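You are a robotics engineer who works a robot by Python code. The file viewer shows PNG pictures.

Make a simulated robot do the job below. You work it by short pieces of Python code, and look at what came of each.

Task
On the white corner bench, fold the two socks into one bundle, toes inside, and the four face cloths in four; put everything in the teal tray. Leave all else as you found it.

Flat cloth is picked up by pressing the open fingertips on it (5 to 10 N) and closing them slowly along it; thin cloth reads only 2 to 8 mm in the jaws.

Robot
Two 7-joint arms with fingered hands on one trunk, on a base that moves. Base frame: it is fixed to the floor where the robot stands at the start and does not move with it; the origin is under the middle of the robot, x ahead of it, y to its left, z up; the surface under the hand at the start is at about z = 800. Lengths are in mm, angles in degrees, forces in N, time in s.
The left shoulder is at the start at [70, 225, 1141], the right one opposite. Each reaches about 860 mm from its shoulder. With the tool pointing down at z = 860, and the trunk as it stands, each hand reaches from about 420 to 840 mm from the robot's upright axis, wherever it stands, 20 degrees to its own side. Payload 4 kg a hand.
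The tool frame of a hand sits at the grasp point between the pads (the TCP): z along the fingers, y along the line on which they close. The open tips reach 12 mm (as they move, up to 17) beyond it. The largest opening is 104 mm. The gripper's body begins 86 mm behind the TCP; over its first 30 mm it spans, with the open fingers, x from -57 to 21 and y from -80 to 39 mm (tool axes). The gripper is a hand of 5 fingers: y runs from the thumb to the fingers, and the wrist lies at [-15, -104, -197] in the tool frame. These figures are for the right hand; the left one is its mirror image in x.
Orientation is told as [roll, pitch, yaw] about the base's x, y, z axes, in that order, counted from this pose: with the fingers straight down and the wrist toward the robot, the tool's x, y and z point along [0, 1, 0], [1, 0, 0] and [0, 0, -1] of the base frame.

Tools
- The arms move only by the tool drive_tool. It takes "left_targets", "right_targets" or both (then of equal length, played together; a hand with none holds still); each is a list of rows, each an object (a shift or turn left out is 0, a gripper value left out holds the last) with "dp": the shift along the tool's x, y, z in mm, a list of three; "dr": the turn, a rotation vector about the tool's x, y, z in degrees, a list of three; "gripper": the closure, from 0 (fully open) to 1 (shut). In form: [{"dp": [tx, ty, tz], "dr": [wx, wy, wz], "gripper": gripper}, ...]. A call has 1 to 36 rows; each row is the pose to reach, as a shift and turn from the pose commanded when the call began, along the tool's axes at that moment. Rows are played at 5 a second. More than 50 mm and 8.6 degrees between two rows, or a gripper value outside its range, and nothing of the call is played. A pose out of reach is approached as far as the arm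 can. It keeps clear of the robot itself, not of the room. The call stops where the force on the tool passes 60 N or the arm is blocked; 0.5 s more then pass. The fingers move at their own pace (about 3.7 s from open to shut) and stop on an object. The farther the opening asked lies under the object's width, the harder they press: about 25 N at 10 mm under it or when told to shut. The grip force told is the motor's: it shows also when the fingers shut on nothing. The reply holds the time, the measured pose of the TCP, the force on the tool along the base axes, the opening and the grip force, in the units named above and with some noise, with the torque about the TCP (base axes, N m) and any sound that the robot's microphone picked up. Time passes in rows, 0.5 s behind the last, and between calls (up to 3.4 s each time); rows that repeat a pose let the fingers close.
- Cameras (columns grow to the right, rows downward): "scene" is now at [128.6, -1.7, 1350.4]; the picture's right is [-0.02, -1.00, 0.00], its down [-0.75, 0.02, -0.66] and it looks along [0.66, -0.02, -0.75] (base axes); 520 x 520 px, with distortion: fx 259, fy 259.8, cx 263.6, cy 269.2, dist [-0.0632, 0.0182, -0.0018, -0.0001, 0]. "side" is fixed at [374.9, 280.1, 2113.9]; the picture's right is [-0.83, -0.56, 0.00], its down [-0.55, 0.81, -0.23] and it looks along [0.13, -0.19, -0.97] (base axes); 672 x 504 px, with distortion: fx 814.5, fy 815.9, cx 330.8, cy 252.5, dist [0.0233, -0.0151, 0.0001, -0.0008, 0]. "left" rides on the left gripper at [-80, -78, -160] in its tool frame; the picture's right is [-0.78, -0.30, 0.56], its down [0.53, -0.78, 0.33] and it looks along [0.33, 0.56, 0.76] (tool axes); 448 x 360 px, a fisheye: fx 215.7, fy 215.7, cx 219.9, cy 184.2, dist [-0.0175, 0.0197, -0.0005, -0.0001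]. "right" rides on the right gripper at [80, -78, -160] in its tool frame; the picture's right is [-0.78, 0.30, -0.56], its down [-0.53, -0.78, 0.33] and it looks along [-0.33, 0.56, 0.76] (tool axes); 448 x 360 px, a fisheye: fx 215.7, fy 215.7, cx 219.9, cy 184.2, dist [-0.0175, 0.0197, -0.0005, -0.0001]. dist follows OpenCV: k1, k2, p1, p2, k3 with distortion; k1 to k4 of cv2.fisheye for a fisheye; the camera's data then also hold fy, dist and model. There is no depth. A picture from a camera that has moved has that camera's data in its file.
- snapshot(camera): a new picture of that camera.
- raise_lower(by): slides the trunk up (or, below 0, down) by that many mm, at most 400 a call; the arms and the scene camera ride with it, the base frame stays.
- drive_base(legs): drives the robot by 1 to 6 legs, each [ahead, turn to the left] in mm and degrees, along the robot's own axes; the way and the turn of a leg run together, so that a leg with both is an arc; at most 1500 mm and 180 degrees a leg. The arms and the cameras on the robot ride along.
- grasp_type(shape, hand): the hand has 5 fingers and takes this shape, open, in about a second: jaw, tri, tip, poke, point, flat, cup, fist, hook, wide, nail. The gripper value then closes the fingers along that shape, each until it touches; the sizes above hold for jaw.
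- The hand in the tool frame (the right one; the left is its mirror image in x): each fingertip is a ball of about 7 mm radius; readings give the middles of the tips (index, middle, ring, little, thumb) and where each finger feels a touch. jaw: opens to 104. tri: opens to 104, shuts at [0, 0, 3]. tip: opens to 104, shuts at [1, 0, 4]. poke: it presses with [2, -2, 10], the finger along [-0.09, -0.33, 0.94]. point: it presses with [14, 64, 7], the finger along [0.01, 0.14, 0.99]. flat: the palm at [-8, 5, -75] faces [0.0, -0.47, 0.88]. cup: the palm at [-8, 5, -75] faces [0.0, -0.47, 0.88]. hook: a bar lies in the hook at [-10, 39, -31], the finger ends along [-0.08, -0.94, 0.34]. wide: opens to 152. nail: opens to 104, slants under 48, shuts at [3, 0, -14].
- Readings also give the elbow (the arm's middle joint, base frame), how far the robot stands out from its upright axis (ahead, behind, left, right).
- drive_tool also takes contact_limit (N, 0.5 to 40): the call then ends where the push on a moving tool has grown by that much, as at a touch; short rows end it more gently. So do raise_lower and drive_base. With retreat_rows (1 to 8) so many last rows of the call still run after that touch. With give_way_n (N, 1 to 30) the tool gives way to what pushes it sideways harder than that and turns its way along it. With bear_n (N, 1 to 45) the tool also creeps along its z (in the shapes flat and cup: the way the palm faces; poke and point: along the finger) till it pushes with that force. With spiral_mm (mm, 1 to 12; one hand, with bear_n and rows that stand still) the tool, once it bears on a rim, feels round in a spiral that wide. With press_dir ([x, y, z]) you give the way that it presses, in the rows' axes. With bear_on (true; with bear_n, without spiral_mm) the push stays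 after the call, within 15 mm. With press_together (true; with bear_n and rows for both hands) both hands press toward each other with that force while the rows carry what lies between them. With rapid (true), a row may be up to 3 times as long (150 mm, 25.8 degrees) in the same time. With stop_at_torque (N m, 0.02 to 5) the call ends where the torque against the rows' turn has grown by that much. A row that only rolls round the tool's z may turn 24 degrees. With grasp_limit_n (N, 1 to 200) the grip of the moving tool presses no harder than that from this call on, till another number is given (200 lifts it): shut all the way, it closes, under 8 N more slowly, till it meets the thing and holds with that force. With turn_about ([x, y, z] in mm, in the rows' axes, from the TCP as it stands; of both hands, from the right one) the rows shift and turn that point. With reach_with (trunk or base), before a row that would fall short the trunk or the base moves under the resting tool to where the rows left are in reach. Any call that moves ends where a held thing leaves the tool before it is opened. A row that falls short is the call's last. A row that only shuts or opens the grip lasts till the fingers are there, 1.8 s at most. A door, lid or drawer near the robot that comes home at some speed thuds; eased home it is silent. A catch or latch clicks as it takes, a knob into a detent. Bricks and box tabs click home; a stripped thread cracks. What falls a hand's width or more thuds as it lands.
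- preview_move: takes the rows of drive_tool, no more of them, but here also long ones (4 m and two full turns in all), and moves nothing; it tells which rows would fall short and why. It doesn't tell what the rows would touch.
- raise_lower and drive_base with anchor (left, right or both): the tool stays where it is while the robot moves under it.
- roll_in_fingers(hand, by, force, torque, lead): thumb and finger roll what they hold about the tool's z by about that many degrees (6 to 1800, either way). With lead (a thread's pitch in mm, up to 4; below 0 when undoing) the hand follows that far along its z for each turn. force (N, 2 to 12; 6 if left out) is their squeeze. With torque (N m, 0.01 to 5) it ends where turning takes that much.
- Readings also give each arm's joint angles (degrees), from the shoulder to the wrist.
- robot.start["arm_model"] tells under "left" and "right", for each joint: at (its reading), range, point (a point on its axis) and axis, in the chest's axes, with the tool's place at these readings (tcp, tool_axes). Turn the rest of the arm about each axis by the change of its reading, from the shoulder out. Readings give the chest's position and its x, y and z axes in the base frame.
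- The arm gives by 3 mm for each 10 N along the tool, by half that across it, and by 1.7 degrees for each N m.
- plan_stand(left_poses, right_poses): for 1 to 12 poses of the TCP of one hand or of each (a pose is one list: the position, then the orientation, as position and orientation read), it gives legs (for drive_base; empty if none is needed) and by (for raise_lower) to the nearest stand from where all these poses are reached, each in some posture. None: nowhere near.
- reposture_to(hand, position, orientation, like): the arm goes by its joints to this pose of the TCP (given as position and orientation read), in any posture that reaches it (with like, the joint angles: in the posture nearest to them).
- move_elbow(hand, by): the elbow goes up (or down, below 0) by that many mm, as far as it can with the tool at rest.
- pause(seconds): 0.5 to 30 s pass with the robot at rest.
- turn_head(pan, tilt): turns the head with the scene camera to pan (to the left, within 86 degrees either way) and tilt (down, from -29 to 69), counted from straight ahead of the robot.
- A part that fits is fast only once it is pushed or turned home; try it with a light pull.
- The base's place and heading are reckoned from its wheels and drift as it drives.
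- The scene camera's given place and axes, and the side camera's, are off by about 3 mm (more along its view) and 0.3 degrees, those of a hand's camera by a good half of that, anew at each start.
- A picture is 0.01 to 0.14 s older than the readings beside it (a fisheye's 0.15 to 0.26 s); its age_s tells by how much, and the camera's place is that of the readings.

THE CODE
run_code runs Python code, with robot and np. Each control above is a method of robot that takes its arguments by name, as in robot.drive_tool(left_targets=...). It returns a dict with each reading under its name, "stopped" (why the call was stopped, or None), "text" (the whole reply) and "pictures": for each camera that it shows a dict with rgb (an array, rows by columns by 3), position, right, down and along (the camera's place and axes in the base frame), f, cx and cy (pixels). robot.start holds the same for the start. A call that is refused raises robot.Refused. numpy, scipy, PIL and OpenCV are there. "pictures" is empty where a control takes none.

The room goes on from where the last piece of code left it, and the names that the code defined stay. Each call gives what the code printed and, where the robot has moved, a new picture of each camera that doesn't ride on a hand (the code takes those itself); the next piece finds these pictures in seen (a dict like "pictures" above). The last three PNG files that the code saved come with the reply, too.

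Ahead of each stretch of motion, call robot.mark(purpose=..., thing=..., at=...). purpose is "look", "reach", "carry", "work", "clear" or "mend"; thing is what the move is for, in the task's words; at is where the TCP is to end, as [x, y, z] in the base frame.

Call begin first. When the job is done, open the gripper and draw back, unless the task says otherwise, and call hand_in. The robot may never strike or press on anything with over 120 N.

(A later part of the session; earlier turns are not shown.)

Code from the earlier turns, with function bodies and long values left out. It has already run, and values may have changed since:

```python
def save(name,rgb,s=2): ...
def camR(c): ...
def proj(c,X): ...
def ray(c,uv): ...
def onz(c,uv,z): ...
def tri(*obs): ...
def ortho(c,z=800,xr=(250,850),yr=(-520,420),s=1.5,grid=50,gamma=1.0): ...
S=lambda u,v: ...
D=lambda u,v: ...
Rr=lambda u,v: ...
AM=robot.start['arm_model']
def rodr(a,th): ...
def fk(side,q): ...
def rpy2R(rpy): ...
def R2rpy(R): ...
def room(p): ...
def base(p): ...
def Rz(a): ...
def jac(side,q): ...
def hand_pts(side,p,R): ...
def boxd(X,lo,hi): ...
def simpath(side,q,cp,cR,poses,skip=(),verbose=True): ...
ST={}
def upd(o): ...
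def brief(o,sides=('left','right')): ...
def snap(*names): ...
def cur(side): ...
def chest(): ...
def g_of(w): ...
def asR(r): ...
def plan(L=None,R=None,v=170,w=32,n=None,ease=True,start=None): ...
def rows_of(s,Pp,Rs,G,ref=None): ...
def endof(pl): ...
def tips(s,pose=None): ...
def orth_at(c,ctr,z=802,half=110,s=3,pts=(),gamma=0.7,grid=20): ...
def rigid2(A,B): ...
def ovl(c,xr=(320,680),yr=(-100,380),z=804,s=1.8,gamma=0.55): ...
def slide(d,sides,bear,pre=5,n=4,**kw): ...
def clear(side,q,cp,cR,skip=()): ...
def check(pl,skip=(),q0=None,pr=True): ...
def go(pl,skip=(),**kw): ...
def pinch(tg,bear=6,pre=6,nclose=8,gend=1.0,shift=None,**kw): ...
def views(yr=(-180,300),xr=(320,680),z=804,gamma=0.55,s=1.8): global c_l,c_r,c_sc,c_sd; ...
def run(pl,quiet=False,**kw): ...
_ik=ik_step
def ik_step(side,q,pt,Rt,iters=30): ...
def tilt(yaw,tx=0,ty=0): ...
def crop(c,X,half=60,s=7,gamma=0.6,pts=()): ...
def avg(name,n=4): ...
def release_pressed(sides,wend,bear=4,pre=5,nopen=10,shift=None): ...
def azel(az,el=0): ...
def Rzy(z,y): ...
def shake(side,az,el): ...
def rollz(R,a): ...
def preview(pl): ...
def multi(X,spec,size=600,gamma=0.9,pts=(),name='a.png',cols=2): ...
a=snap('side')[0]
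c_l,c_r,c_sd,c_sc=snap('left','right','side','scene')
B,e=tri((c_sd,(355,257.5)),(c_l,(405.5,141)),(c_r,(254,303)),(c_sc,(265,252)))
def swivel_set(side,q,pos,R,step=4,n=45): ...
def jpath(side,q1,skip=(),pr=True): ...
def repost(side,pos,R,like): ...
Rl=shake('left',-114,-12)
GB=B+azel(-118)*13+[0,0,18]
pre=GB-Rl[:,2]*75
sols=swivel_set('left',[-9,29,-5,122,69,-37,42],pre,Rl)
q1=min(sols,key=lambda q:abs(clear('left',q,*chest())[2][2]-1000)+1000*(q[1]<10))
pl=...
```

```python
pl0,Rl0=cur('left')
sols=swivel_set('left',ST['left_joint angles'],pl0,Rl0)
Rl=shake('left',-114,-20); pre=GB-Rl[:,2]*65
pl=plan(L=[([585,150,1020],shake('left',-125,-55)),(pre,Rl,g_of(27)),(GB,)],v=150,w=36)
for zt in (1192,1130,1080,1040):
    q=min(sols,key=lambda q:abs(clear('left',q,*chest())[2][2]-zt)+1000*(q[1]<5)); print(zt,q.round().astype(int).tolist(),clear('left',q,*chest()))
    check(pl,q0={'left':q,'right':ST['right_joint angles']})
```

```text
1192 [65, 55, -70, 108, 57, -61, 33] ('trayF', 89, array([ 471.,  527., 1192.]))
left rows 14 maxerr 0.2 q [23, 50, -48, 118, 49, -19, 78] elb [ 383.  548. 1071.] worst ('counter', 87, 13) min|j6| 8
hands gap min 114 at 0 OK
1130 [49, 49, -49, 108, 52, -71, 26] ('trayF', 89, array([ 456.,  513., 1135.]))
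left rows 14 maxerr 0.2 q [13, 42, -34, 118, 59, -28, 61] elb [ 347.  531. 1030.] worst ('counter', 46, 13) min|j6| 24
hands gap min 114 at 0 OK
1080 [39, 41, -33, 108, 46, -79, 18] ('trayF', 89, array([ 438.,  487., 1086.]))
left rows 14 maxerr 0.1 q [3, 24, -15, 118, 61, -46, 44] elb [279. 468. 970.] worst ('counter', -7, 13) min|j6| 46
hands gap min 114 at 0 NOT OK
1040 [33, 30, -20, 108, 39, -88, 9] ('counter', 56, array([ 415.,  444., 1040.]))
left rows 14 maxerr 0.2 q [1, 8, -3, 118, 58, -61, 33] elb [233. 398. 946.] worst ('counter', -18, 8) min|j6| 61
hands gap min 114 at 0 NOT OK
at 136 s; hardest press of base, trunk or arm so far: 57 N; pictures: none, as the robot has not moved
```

```python
Rl=shake('left',-114,-32); pre=GB-Rl[:,2]*60
pl=plan(L=[([590,150,1030],shake('left',-128,-62)),(pre,Rl,g_of(27))],v=150,w=36)
check(plan(L=[(GB,)],start={'left':(pre,Rl)}),q0=check(pl)); 
if preview(pl):
    robot.mark(purpose='reach',thing='green face cloth, second corner',at=GB.tolist())
    go(pl)
    c_l,c_r,c_sd,c_sc=snap('left','right','side','scene')
    multi(B,[(c_sc,55),(c_sd,60),(c_l,80),(c_r,60)],size=700,pts=[B,*tips('left')])
```

```text
left rows 11 maxerr 0.2 q [39, 63, -57, 124, 52, -26, 84] elb [ 412.  584. 1153.] worst ('trayF', 91, 0) min|j6| 26
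hands gap min 114 at 0 OK
left rows 4 maxerr 0.2 q [34, 52, -56, 122, 38, -31, 90] elb [ 414.  543. 1100.] worst ('counter', 116, 3) min|j6| 27
hands gap min 118 at 3 OK
preview: every row is in reach
left rows 11 maxerr 0.2 q [39, 63, -57, 124, 52, -26, 84] elb [ 412.  584. 1153.] worst ('trayF', 91, 0) min|j6| 26
hands gap min 114 at 0 OK
t 140.3 stopped: None
  left [515.0, 80.8, 1052.5] [-57.9, 0.2, -23.7] F [2.9, 1.5, 0.6] w 28.5 gf 0.1 q [39, 63, -57, 125, 51, -26, 85] elb [412.0, 584.0, 1152.0]
  * left joints allow a turn about the tool's z of: [20.0, -130.0]
  * hardest press of base, trunk or arm so far: 57 N
  * stops so far: 2
at 141 s; hardest press of base, trunk or arm so far: 57 N; pictures: scene, side, a.png
```

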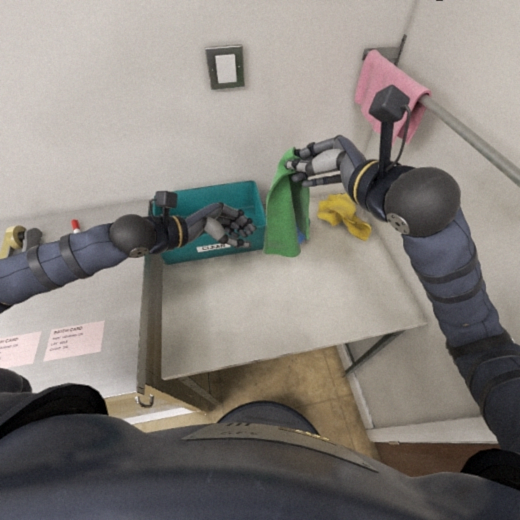

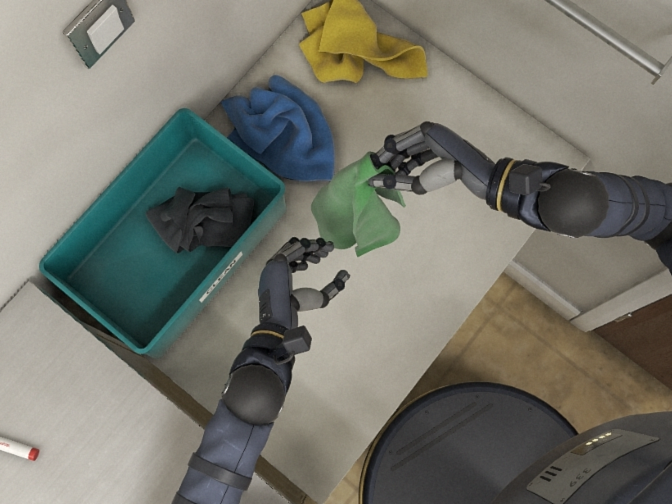

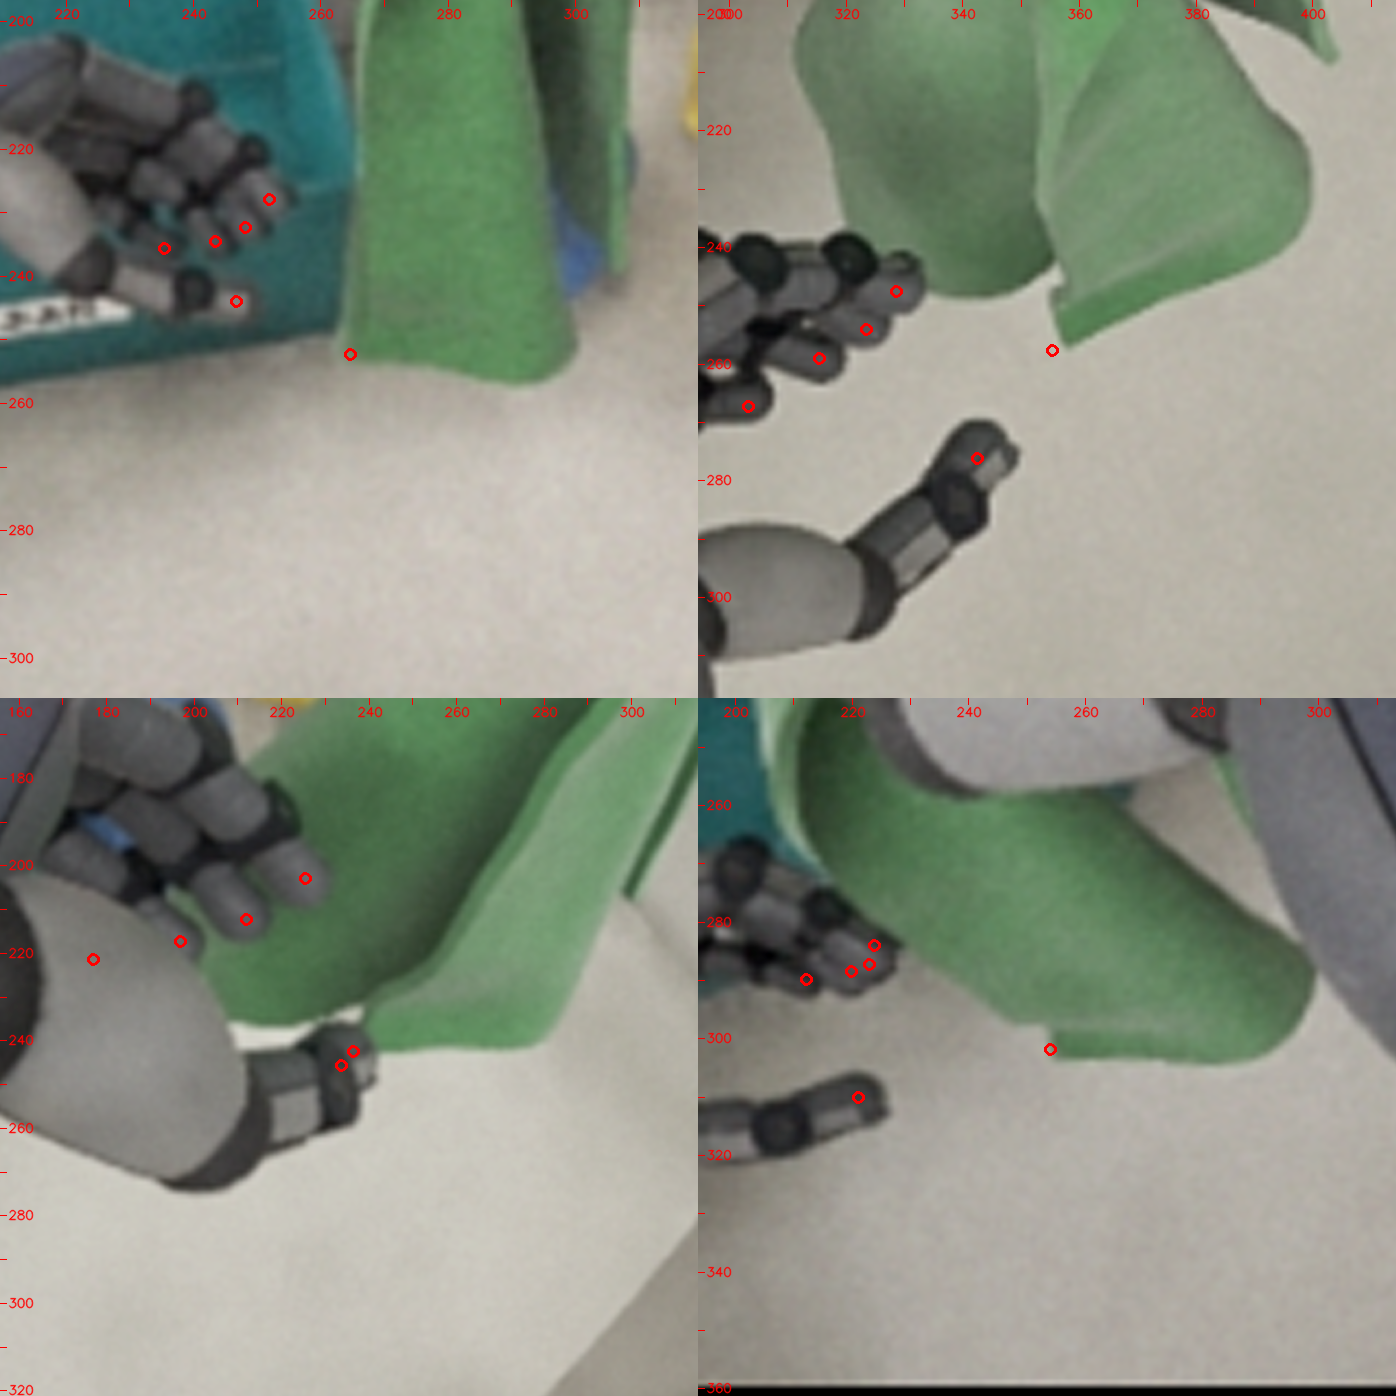

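```python
print(tri((c_sd,(357.5,257)),(c_r,(255,303.5)),(c_sc,(266,252.5))), tri((c_sd,(353,230)),(c_l,(254,222))))
GB=np.array([497,31,1018.])
go(plan(L=[(GB,Rl)],v=70))
o=go(plan(L=[(GB,Rl,1.0)],n=7,ease=False))
c_l,c_r,c_sd,c_sc=snap('left','right','side','scene')
multi(B,[(c_sc,55),(c_sd,60),(c_l,80),(c_r,60)],size=700)
```

```text
(array([ 496.4,   44.9, 1004.9]), [0.9, 0.8, 0.2]) (array([ 513.9,   19.6, 1019.9]), [6.3, 7.3])
left rows 7 maxerr 0.2 q [34, 51, -56, 121, 38, -31, 89] elb [ 415.  539. 1098.] worst ('counter', 114, 6) min|j6| 27
hands gap min 114 at 6 OK
t 142.4 stopped: None
  left [497.3, 30.6, 1016.8] [-57.8, -0.1, -24.1] F [2.0, 1.5, 2.1] w 28.9 gf 0.0 q [34, 51, -56, 121, 38, -31, 88] elb [415.0, 538.0, 1096.0]
  * left joints allow a turn about the tool's z of: [360.0, -120.0]
  * hardest press of base, trunk or arm so far: 57 N
  * stops so far: 2
left rows 7 maxerr 0.2 q [34, 51, -56, 121, 38, -31, 89] elb [ 414.  538. 1096.] worst ('counter', 112, 0) min|j6| 31
hands gap min 114 at 0 OK
t 145.5 stopped: None
  left [496.8, 31.5, 1018.8] [-58.3, -0.1, -24.1] F [1.2, 0.6, 1.1] w 4.1 gf 25.1 q [34, 51, -56, 121, 38, -31, 89] elb [414.0, 539.0, 1097.0]
  * left joints allow a turn about the tool's z of: [360.0, -120.0]
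  * hardest press of base, trunk or arm so far: 57 N
  * stops so far: 2
at 146 s; hardest press of base, trunk or arm so far: 57 N; pictures: scene, side, a.png
```

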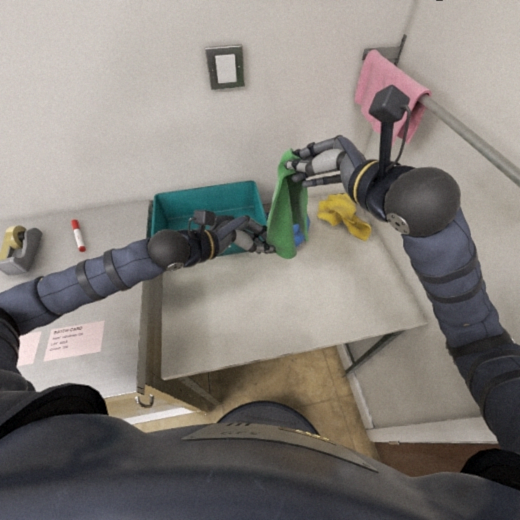

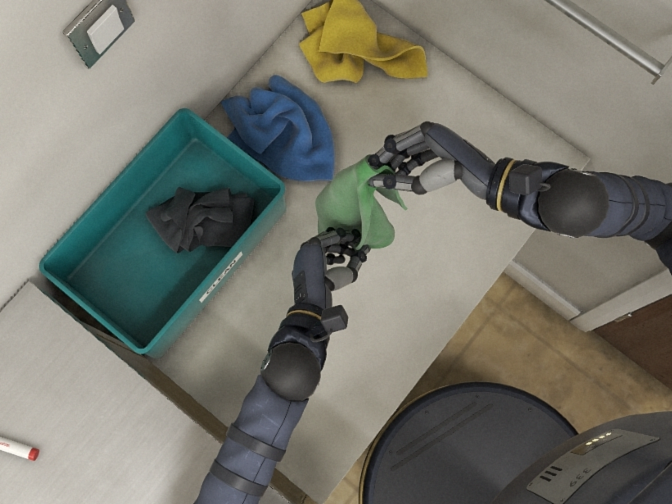

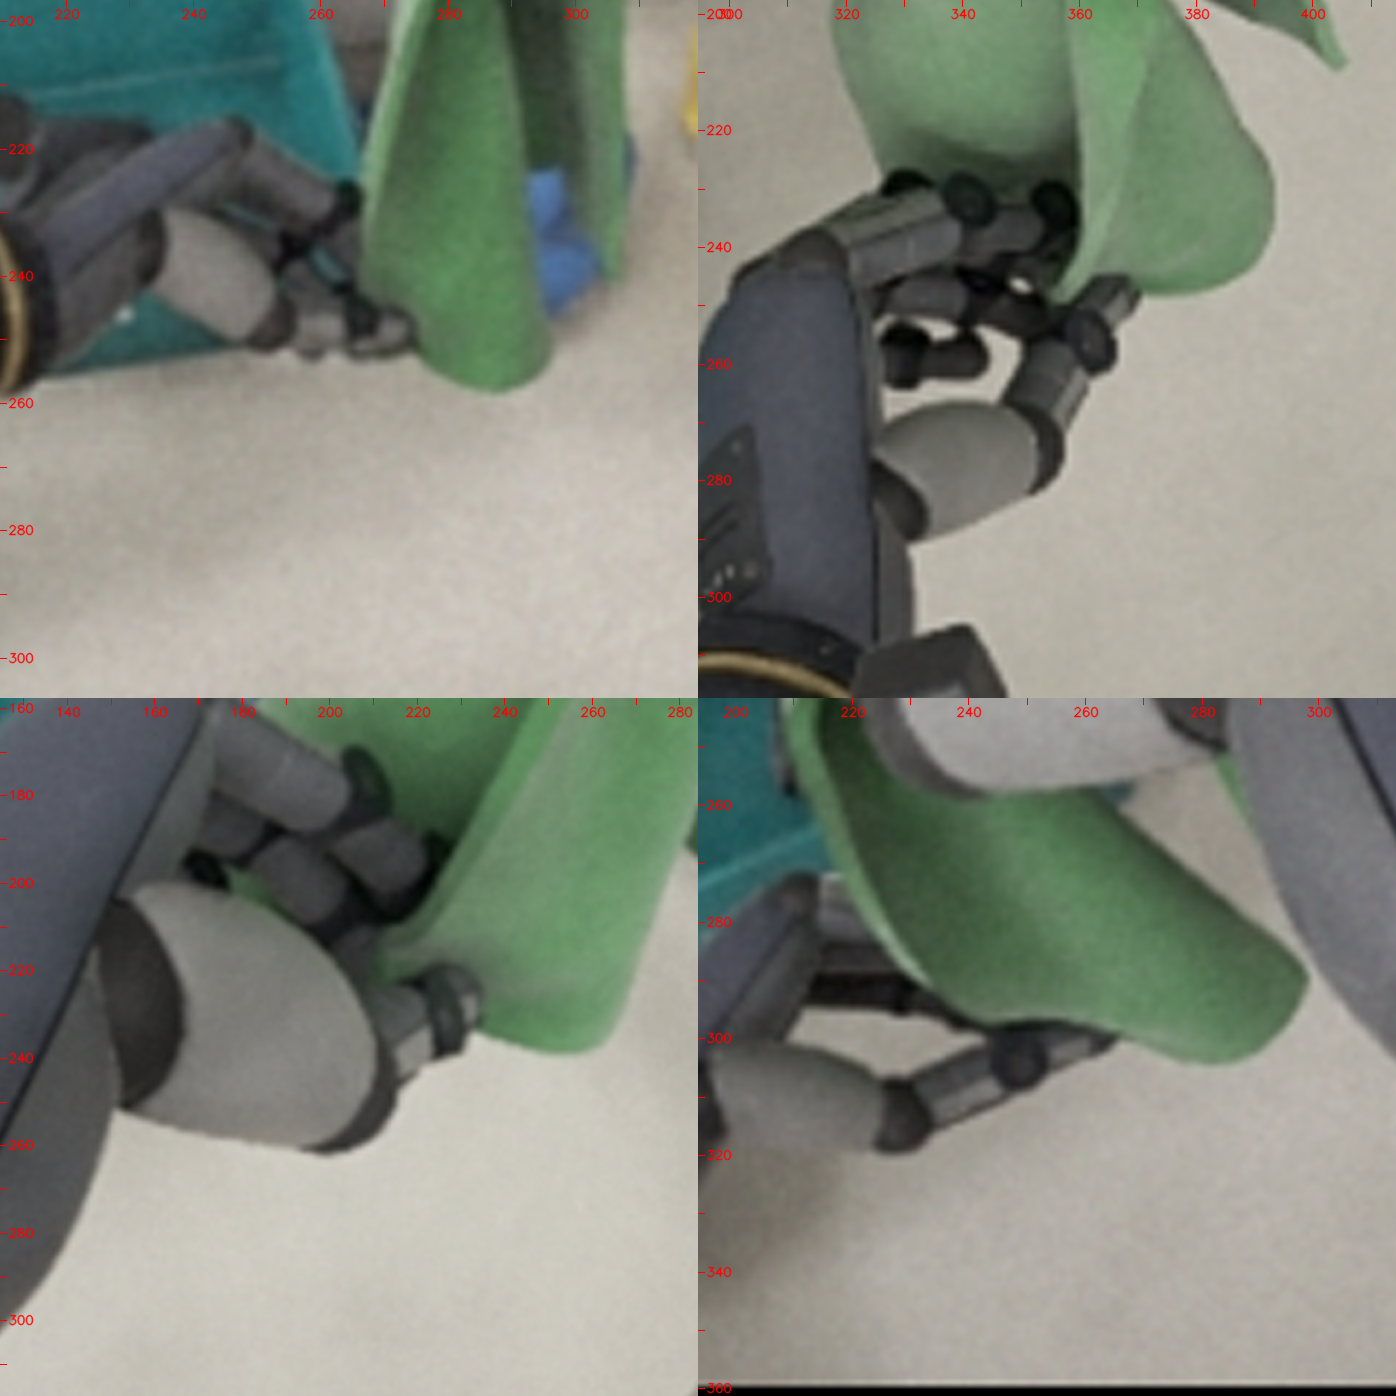

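```python
pl=plan(L=[([497,90,1050],shake('left',-114,-42)),([497,125,1095],shake('left',-114,-50))],R=[([485,-40,1175],shake('right',42,-35)),([452,-75,1095],shake('right',35,-45))],v=90,w=30)
print(np.linalg.norm(pl['left'][0]-pl['right'][0],axis=1).round())
q=check(pl)
if q['ok'] and preview(pl):
    robot.mark(purpose='work',thing='green face cloth',at=[497,125,1095])
    go(pl)
    c_l,c_r,c_sd,c_sc=snap('left','right','side','scene')
    multi([475,25,1020],[(c_sc,80),(c_sd,110),(c_l,130),(c_r,130)],size=750)
```

```text
[192. 187. 182. 181. 181. 182. 186. 192. 198. 203. 205.]
left rows 11 maxerr 0.2 q [49, 69, -53, 136, 57, -50, 82] elb [ 416.  599. 1194.] worst ('counter', 118, 0) min|j6| 31
right rows 11 maxerr 0.2 q [33, 31, -41, 138, 13, -94, 104] elb [ 101. -260. 1039.] worst ('wallR', 1, 9) min|j6| 80
hands gap min 122 at 0 NOT OK
at 146 s; hardest press of base, trunk or arm so far: 57 N; pictures: none, as the robot has not moved
```

```python
pl=plan(L=[([512,115,1050],shake('left',-114,-42)),([525,172,1095],shake('left',-114,-50))],R=[([500,-20,1175],shake('right',42,-33)),([483,-30,1095],shake('right',35,-42))],v=90,w=30)
print(np.linalg.norm(pl['left'][0]-pl['right'][0],axis=1).round())
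q=check(pl)
if q['ok'] and preview(pl):
    robot.mark(purpose='work',thing='green face cloth',at=[525,172,1095])
    go(pl)
    c_l,c_r,c_sd,c_sc=snap('left','right','side','scene')
    multi([505,70,1020],[(c_sc,80),(c_sd,110),(c_l,130),(c_r,130)],size=750)
```

```text
[194. 192. 189. 187. 185. 184. 185. 186. 190. 196. 203. 206.]
left rows 12 maxerr 0.1 q [49, 80, -54, 132, 70, -40, 70] elb [ 384.  634. 1232.] worst ('counter', 118, 0) min|j6| 31
right rows 12 maxerr 0.1 q [36, 23, -48, 133, 6, -94, 106] elb [ 139. -227. 1029.] worst ('wallR', 35, 3) min|j6| 80
hands gap min 120 at 0 OK
preview: every row is in reach
left rows 12 maxerr 0.1 q [49, 80, -54, 132, 70, -40, 70] elb [ 384.  634. 1232.] worst ('counter', 118, 0) min|j6| 31
right rows 12 maxerr 0.1 q [36, 23, -48, 133, 6, -94, 106] elb [ 139. -227. 1029.] worst ('wallR', 35, 3) min|j6| 80
hands gap min 120 at 0 OK
t 150.9 stopped: None
  left [523.4, 170.4, 1095.1] [-39.9, 0.3, -24.3] F [-0.3, -6.1, -1.0] w 2.2 gf 25.3 q [48, 79, -52, 132, 70, -41, 70] elb [385.0, 633.0, 1229.0]
  right [482.9, -26.6, 1094.7] [48.1, 0.3, -54.7] F [0.3, 5.5, -0.3] w 1.5 gf 24.7 q [35, 22, -48, 133, 6, -94, 106] elb [139.0, -224.0, 1028.0]
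  * left joints allow a turn about the tool's z of: [20.0, -120.0]
  * right joints allow a turn about the tool's z of: [60.0, -360.0]
  * hardest press of base, trunk or arm so far: 57 N
  * stops so far: 2
at 151 s; hardest press of base, trunk or arm so far: 57 N; pictures: scene, side, a.png
```

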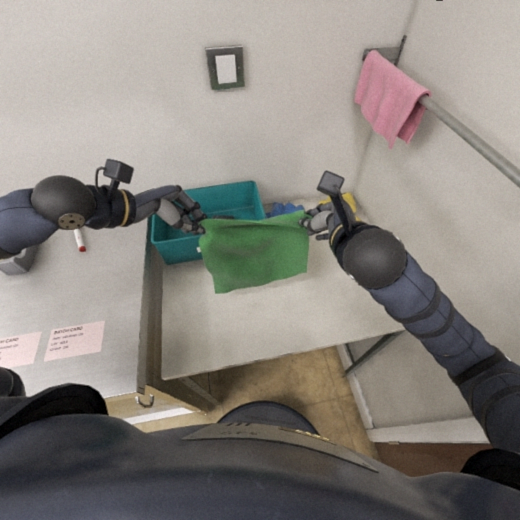

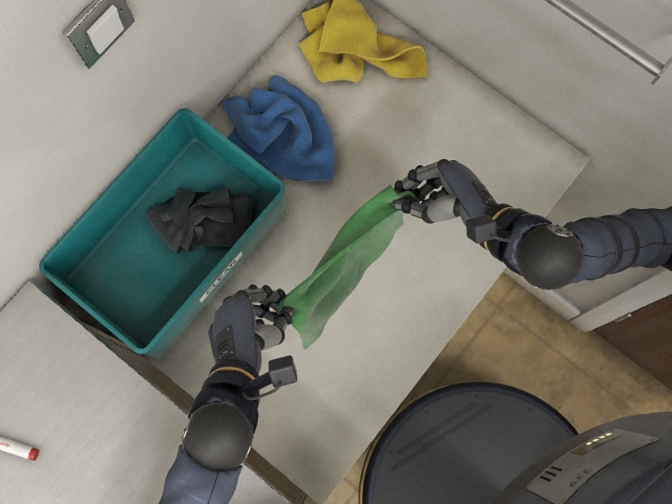

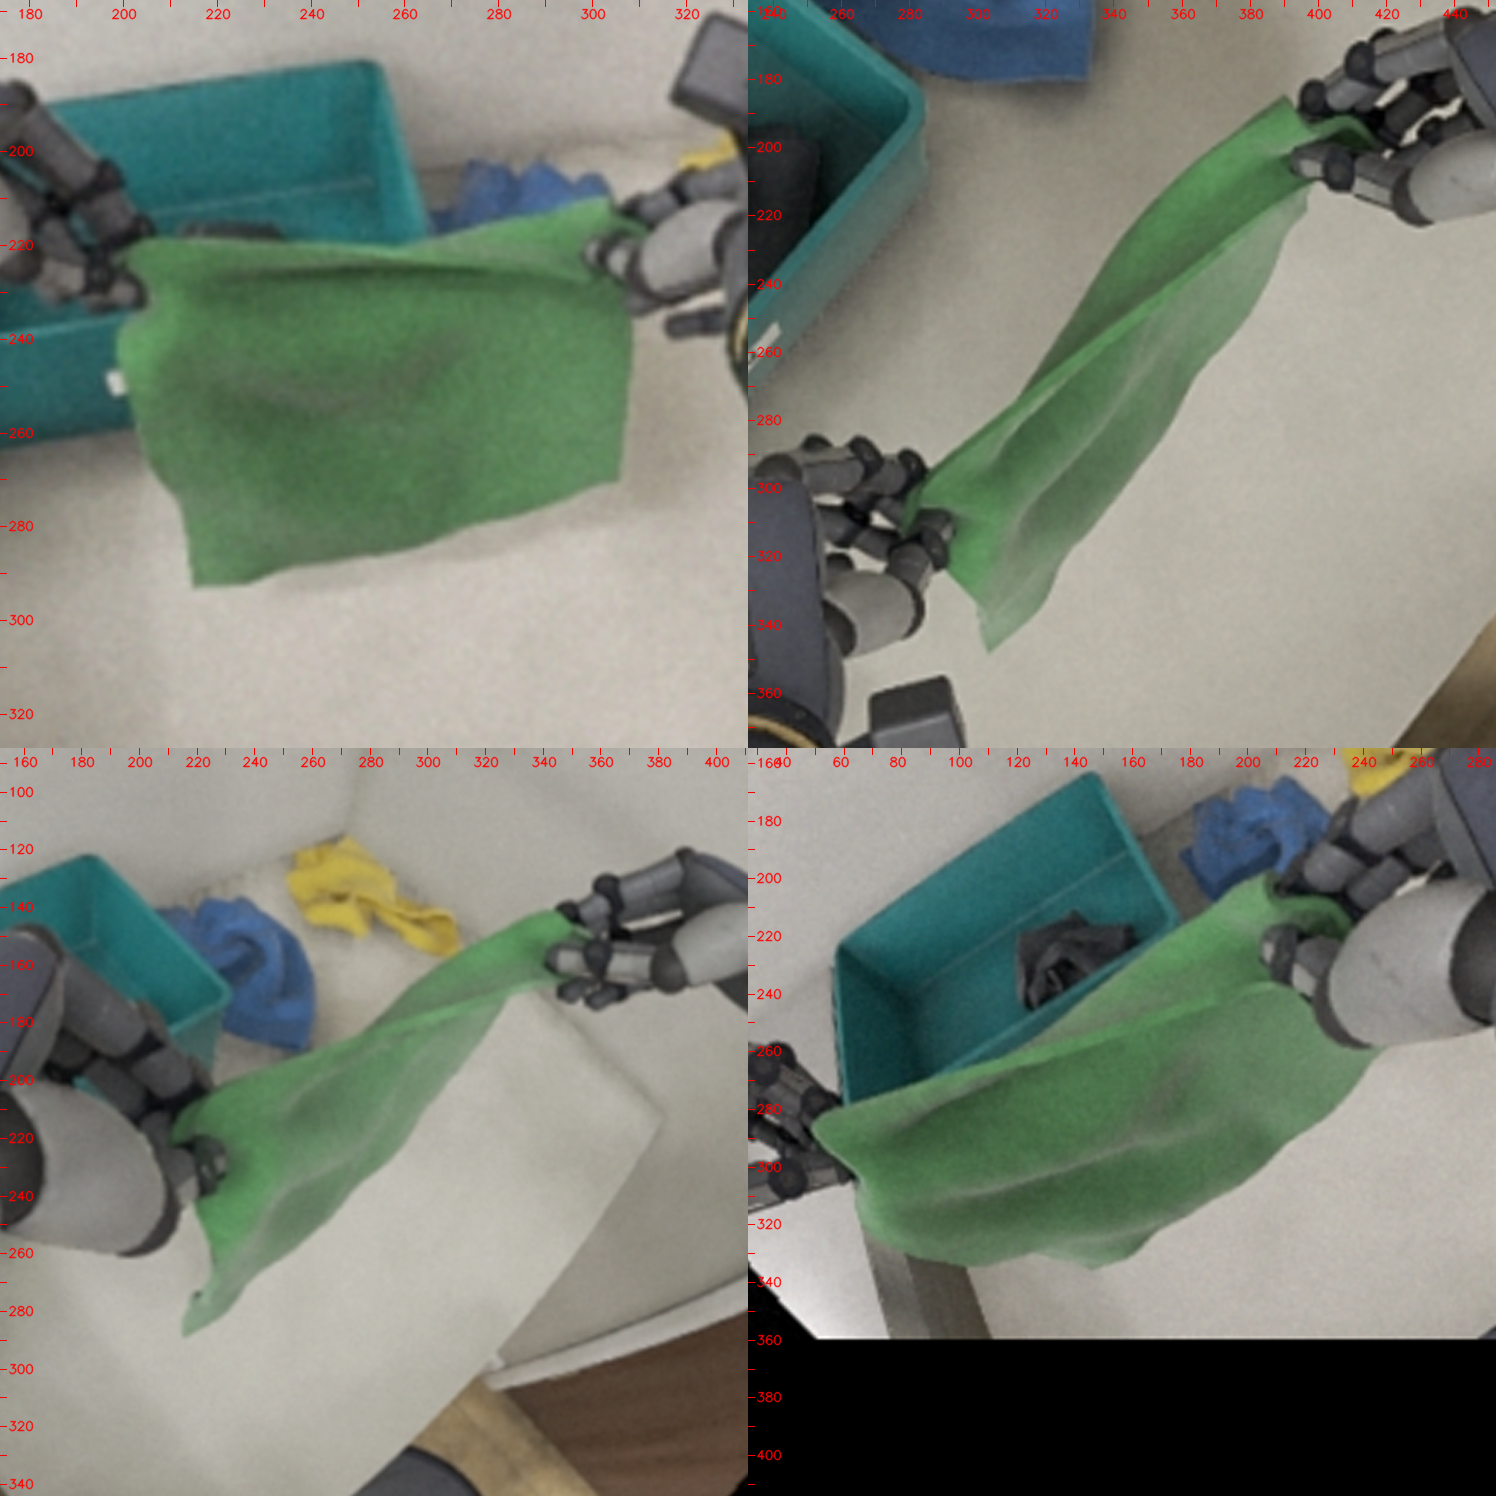

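```python
bl,e=tri((c_sd,(304,348)),(c_sc,(214.5,292.5)),(c_l,(215,289)));print('BL',bl,e)
br,e=tri((c_sd,(396.5,215)),(c_sc,(305.5,270.5)));print('BR',br,e,np.linalg.norm(bl-br))
HD=-11.0; fw=azel(HD); lt=azel(HD+90)
def pair(mid,s,z,w,RL,RR,g=None):
    m=np.array([mid[0],mid[1],0.])+fw*s+[0,0,z]
    return (m+lt*w/2,RL,g),(m-lt*w/2,RR,g)
def pplan(wps,**kw): return plan(L=[a for a,b in wps],R=[b for a,b in wps],**kw)
def rolled(side,yaw,roll):
    """fingers down at yaw, leaning inward by roll (wrist outward)"""
    return shake(side,yaw+90 if side=='right' else yaw-90,-(90-roll))
M0=(505,75)
wps=[pair(M0,-40,1070,197,rolled('left',-26,36),rolled('right',-55,38)),
     pair(M0,-72,1040,197,rolled('left',-28,32),rolled('right',-56,32)),
     pair(M0,-50,1012,197,rolled('left',-30,28),rolled('right',-58,28)),
     pair(M0,10,962,197,rolled('left',-33,20),rolled('right',-60,20)),
     pair(M0,78,900,197,rolled('left',-36,12),rolled('right',-62,12))]
pl=pplan(wps,v=80,w=25); q=check(pl); preview(pl)
wps2=[pair(M0,20,895,197,rolled('left',-38,8),rolled('right',-63,8)),pair(M0,-30,860,197,rolled('left',-40,4),rolled('right',-64,4)),pair(M0,-48,820,197,rolled('left',-42,0),rolled('right',-65,0))]
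check(pplan(wps2,v=80,start=endof(pl)),q0=q)
```

```text
BL [501.1 182.6 878.4] [1.5, 0.3, 1.4]
BR [497.1 -70.6 883.5] [0.6, 0.3] 253.28294455016112
left rows 21 maxerr 0.1 q [45, 56, -67, 107, 46, -47, 47] elb [ 435.  548. 1139.] worst ('trayF', 8, 20) min|j6| 41
right rows 21 maxerr 0.1 q [44, 6, -62, 86, 2, -97, 99] elb [ 218. -153. 1041.] worst ('wallR', 41, 0) min|j6| 95
hands gap min 70 at 20 OK
preview: every row is in reach
left rows 12 maxerr 0.1 q [29, 55, -74, 121, 11, -56, 62] elb [ 395.  562. 1098.] worst ('trayF', 14, 0) min|j6| 47
right rows 12 maxerr 0.2 q [32, 8, -71, 94, -3, -109, 104] elb [ 164. -145.  998.] worst ('trayF', 88, 0) min|j6| 98
hands gap min 32 at 11 OK
at 154 s; hardest press of base, trunk or arm so far: 57 N; pictures: scene, side
```

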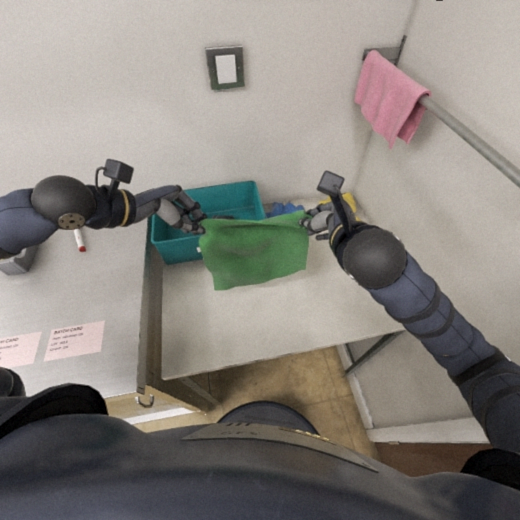

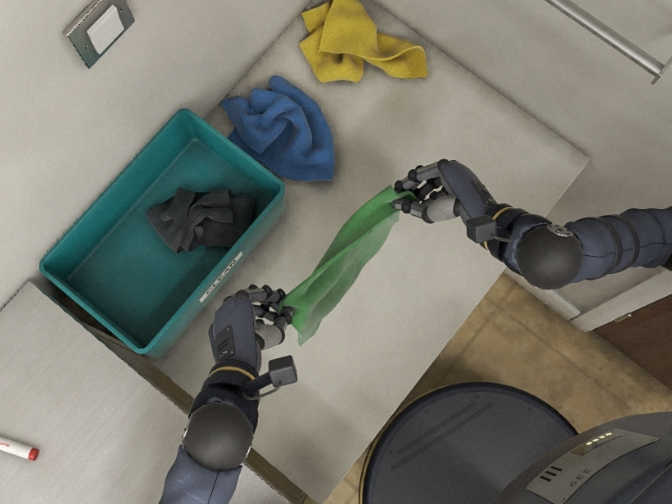

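```python
wps[-1]=pair(M0,74,902,197,rolled('left',-36,12),rolled('right',-62,12))
go(pplan(wps,v=70,w=25))
views(yr=(-120,280),xr=(370,680),z=803,gamma=0.9,s=2.2)
```

```text
left rows 23 maxerr 0.4 q [45, 57, -67, 108, 46, -47, 48] elb [ 434.  550. 1140.] worst ('trayF', 13, 22) min|j6| 41
right rows 23 maxerr 0.2 q [43, 6, -62, 87, 2, -97, 99] elb [ 217. -155. 1040.] worst ('wallR', 41, 0) min|j6| 95
hands gap min 70 at 22 OK
t 158.5 stopped: None
  left [598.0, 157.9, 902.9] [-12.1, -0.1, -35.6] F [-2.0, -3.3, 0.3] w 2.2 gf 25.2 q [46, 57, -67, 108, 45, -47, 49] elb [435.0, 551.0, 1142.0]
  right [557.9, -37.9, 901.8] [11.7, 0.0, -62.1] F [0.4, 4.6, 0.1] w 1.5 gf 24.8 q [44, 6, -63, 87, 3, -98, 99] elb [216.0, -157.0, 1041.0]
  * left joints allow a turn about the tool's z of: [190.0, -140.0]
  * right joints allow a turn about the tool's z of: [40.0, -100.0]
  * hardest press of base, trunk or arm so far: 57 N
  * stops so far: 2
at 159 s; hardest press of base, trunk or arm so far: 57 N; pictures: scene, side, hands.png, o1.png
```

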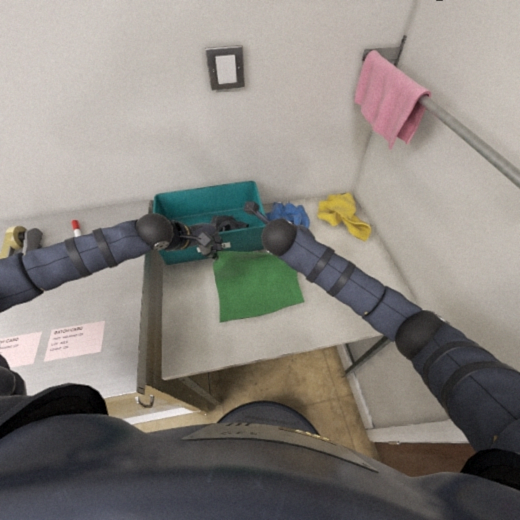

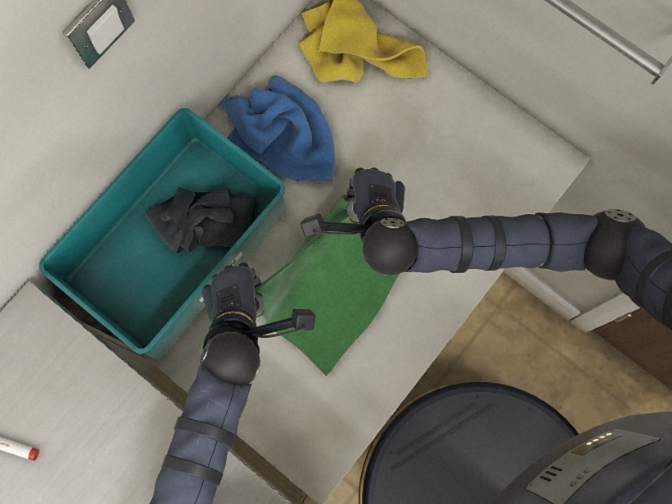

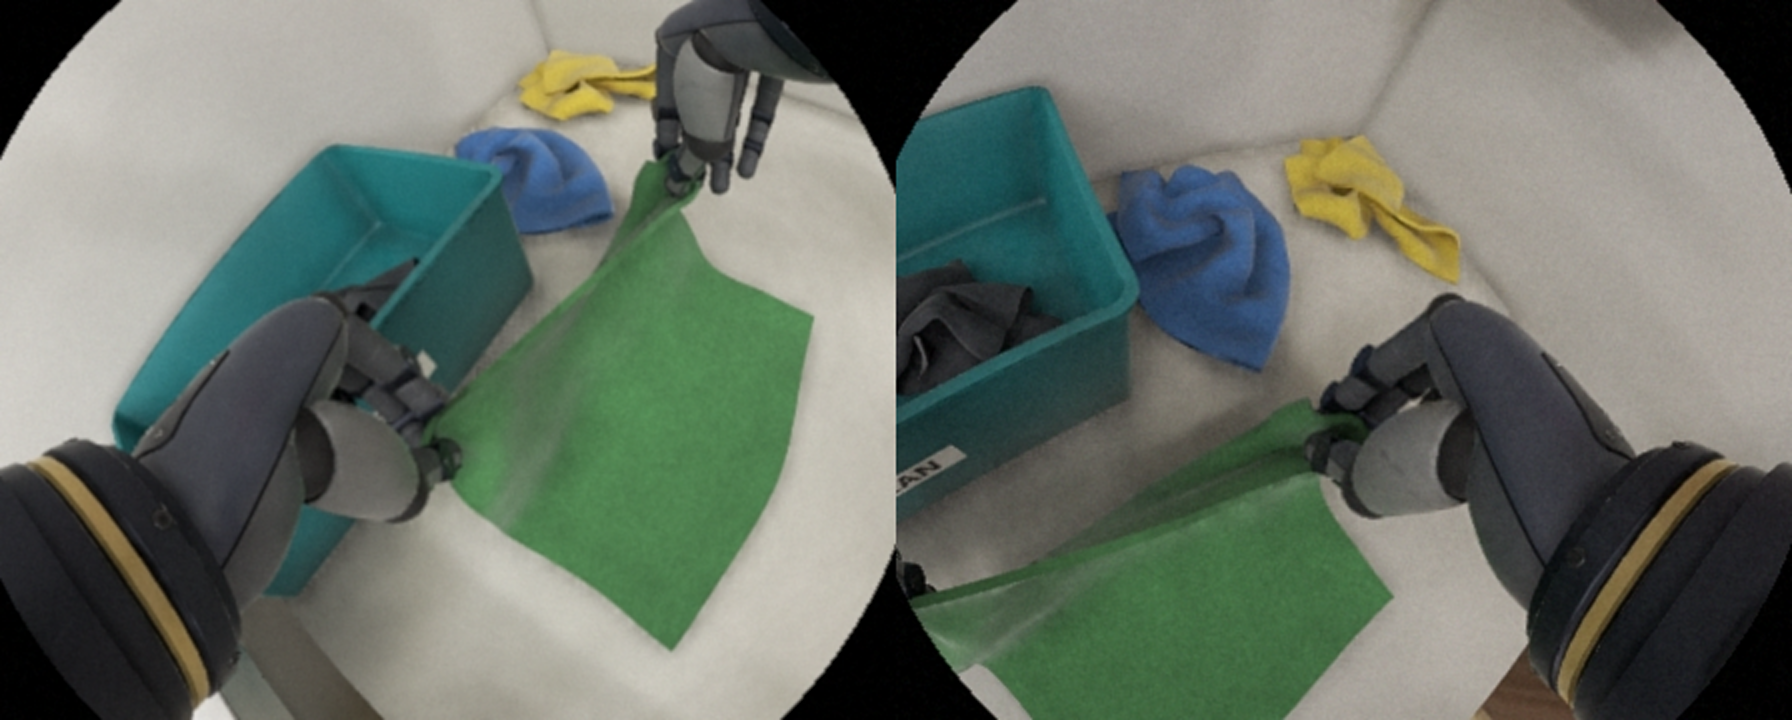

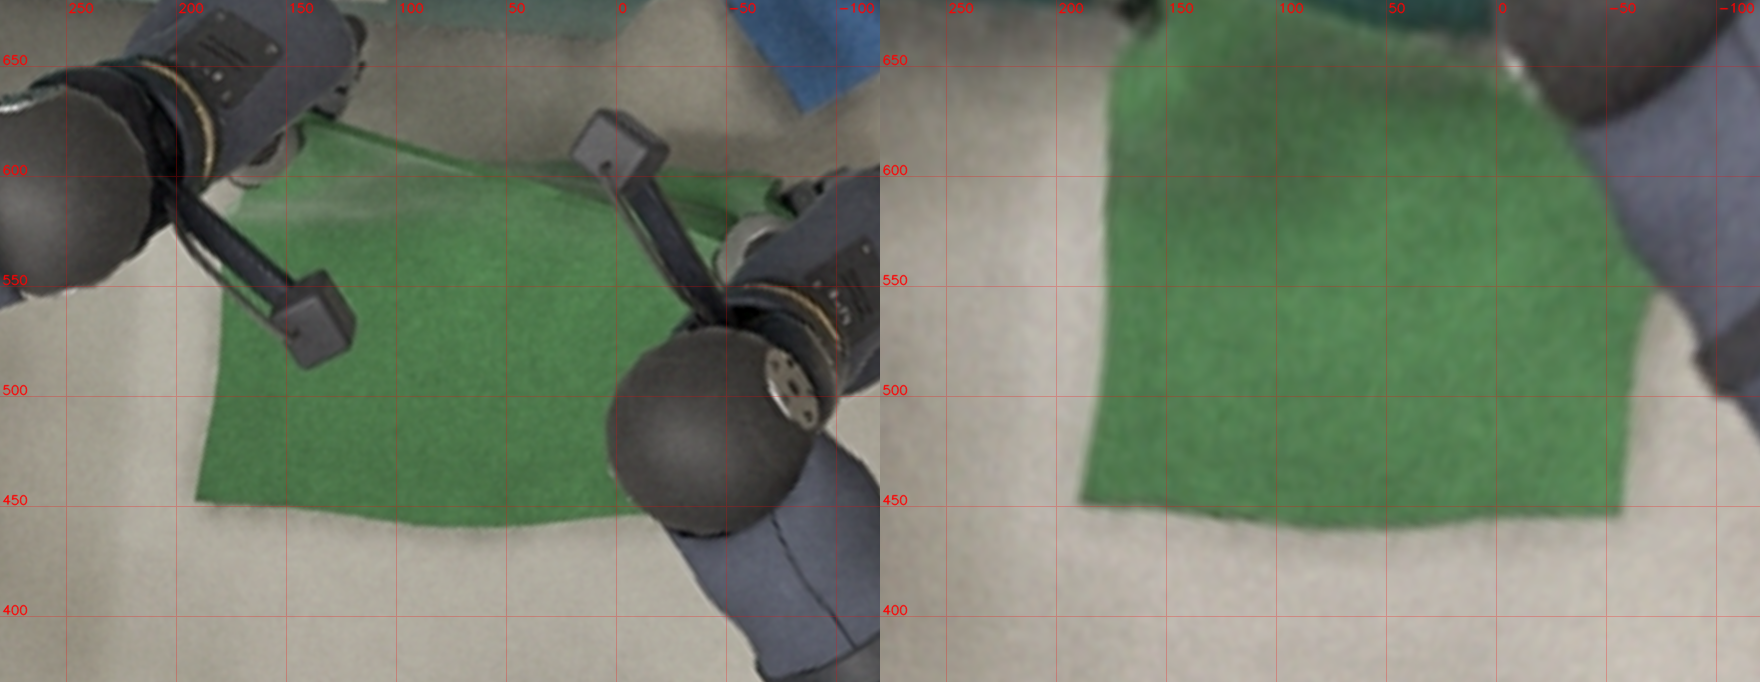

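```python
HD=-2.5; fw=azel(HD); lt=azel(HD+90); M1=(470,69)
wps=[pair(M1,62,903,196,rolled('left',-34,9),rolled('right',-60,9)),pair(M1,16,868,196,rolled('left',-35,5),rolled('right',-61,5)),pair(M1,-1,835,196,rolled('left',-36,2),rolled('right',-62,2)),pair(M1,0,820,196,rolled('left',-36,0),rolled('right',-62,0))]
pl=pplan(wps,v=65,w=25)
if preview(pl): go(pl)
views(yr=(-120,280),xr=(370,680),z=805,gamma=0.9,s=2.2)
```

```text
preview: every row is in reach
left rows 15 maxerr 0.1 q [30, 51, -75, 121, 8, -63, 68] elb [ 399.  544. 1084.] worst ('trayF', 16, 0) min|j6| 48
right rows 15 maxerr 0.2 q [35, 9, -70, 90, -1, -104, 101] elb [ 175. -154. 1009.] worst ('trayF', 89, 0) min|j6| 98
hands gap min 33 at 14 OK
t 162.1 stopped: None
  left [475.4, 167.6, 820.9] [0.0, 0.0, -36.1] F [-0.3, -3.1, 2.1] w 2.2 gf 24.6 q [31, 52, -76, 121, 8, -62, 68] elb [401.0, 544.0, 1087.0]
  right [465.9, -29.6, 820.1] [0.0, 0.1, -62.1] F [-1.3, 3.3, 1.7] w 1.5 gf 25.0 q [35, 9, -70, 90, -1, -104, 100] elb [173.0, -153.0, 1008.0]
  * left joints allow a turn about the tool's z of: [50.0, -60.0]
  * right joints allow a turn about the tool's z of: [30.0, -110.0]
  * hardest press of base, trunk or arm so far: 57 N
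  * stops so far: 2
at 162 s; hardest press of base, trunk or arm so far: 57 N; pictures: scene, side, hands.png, o1.png
```

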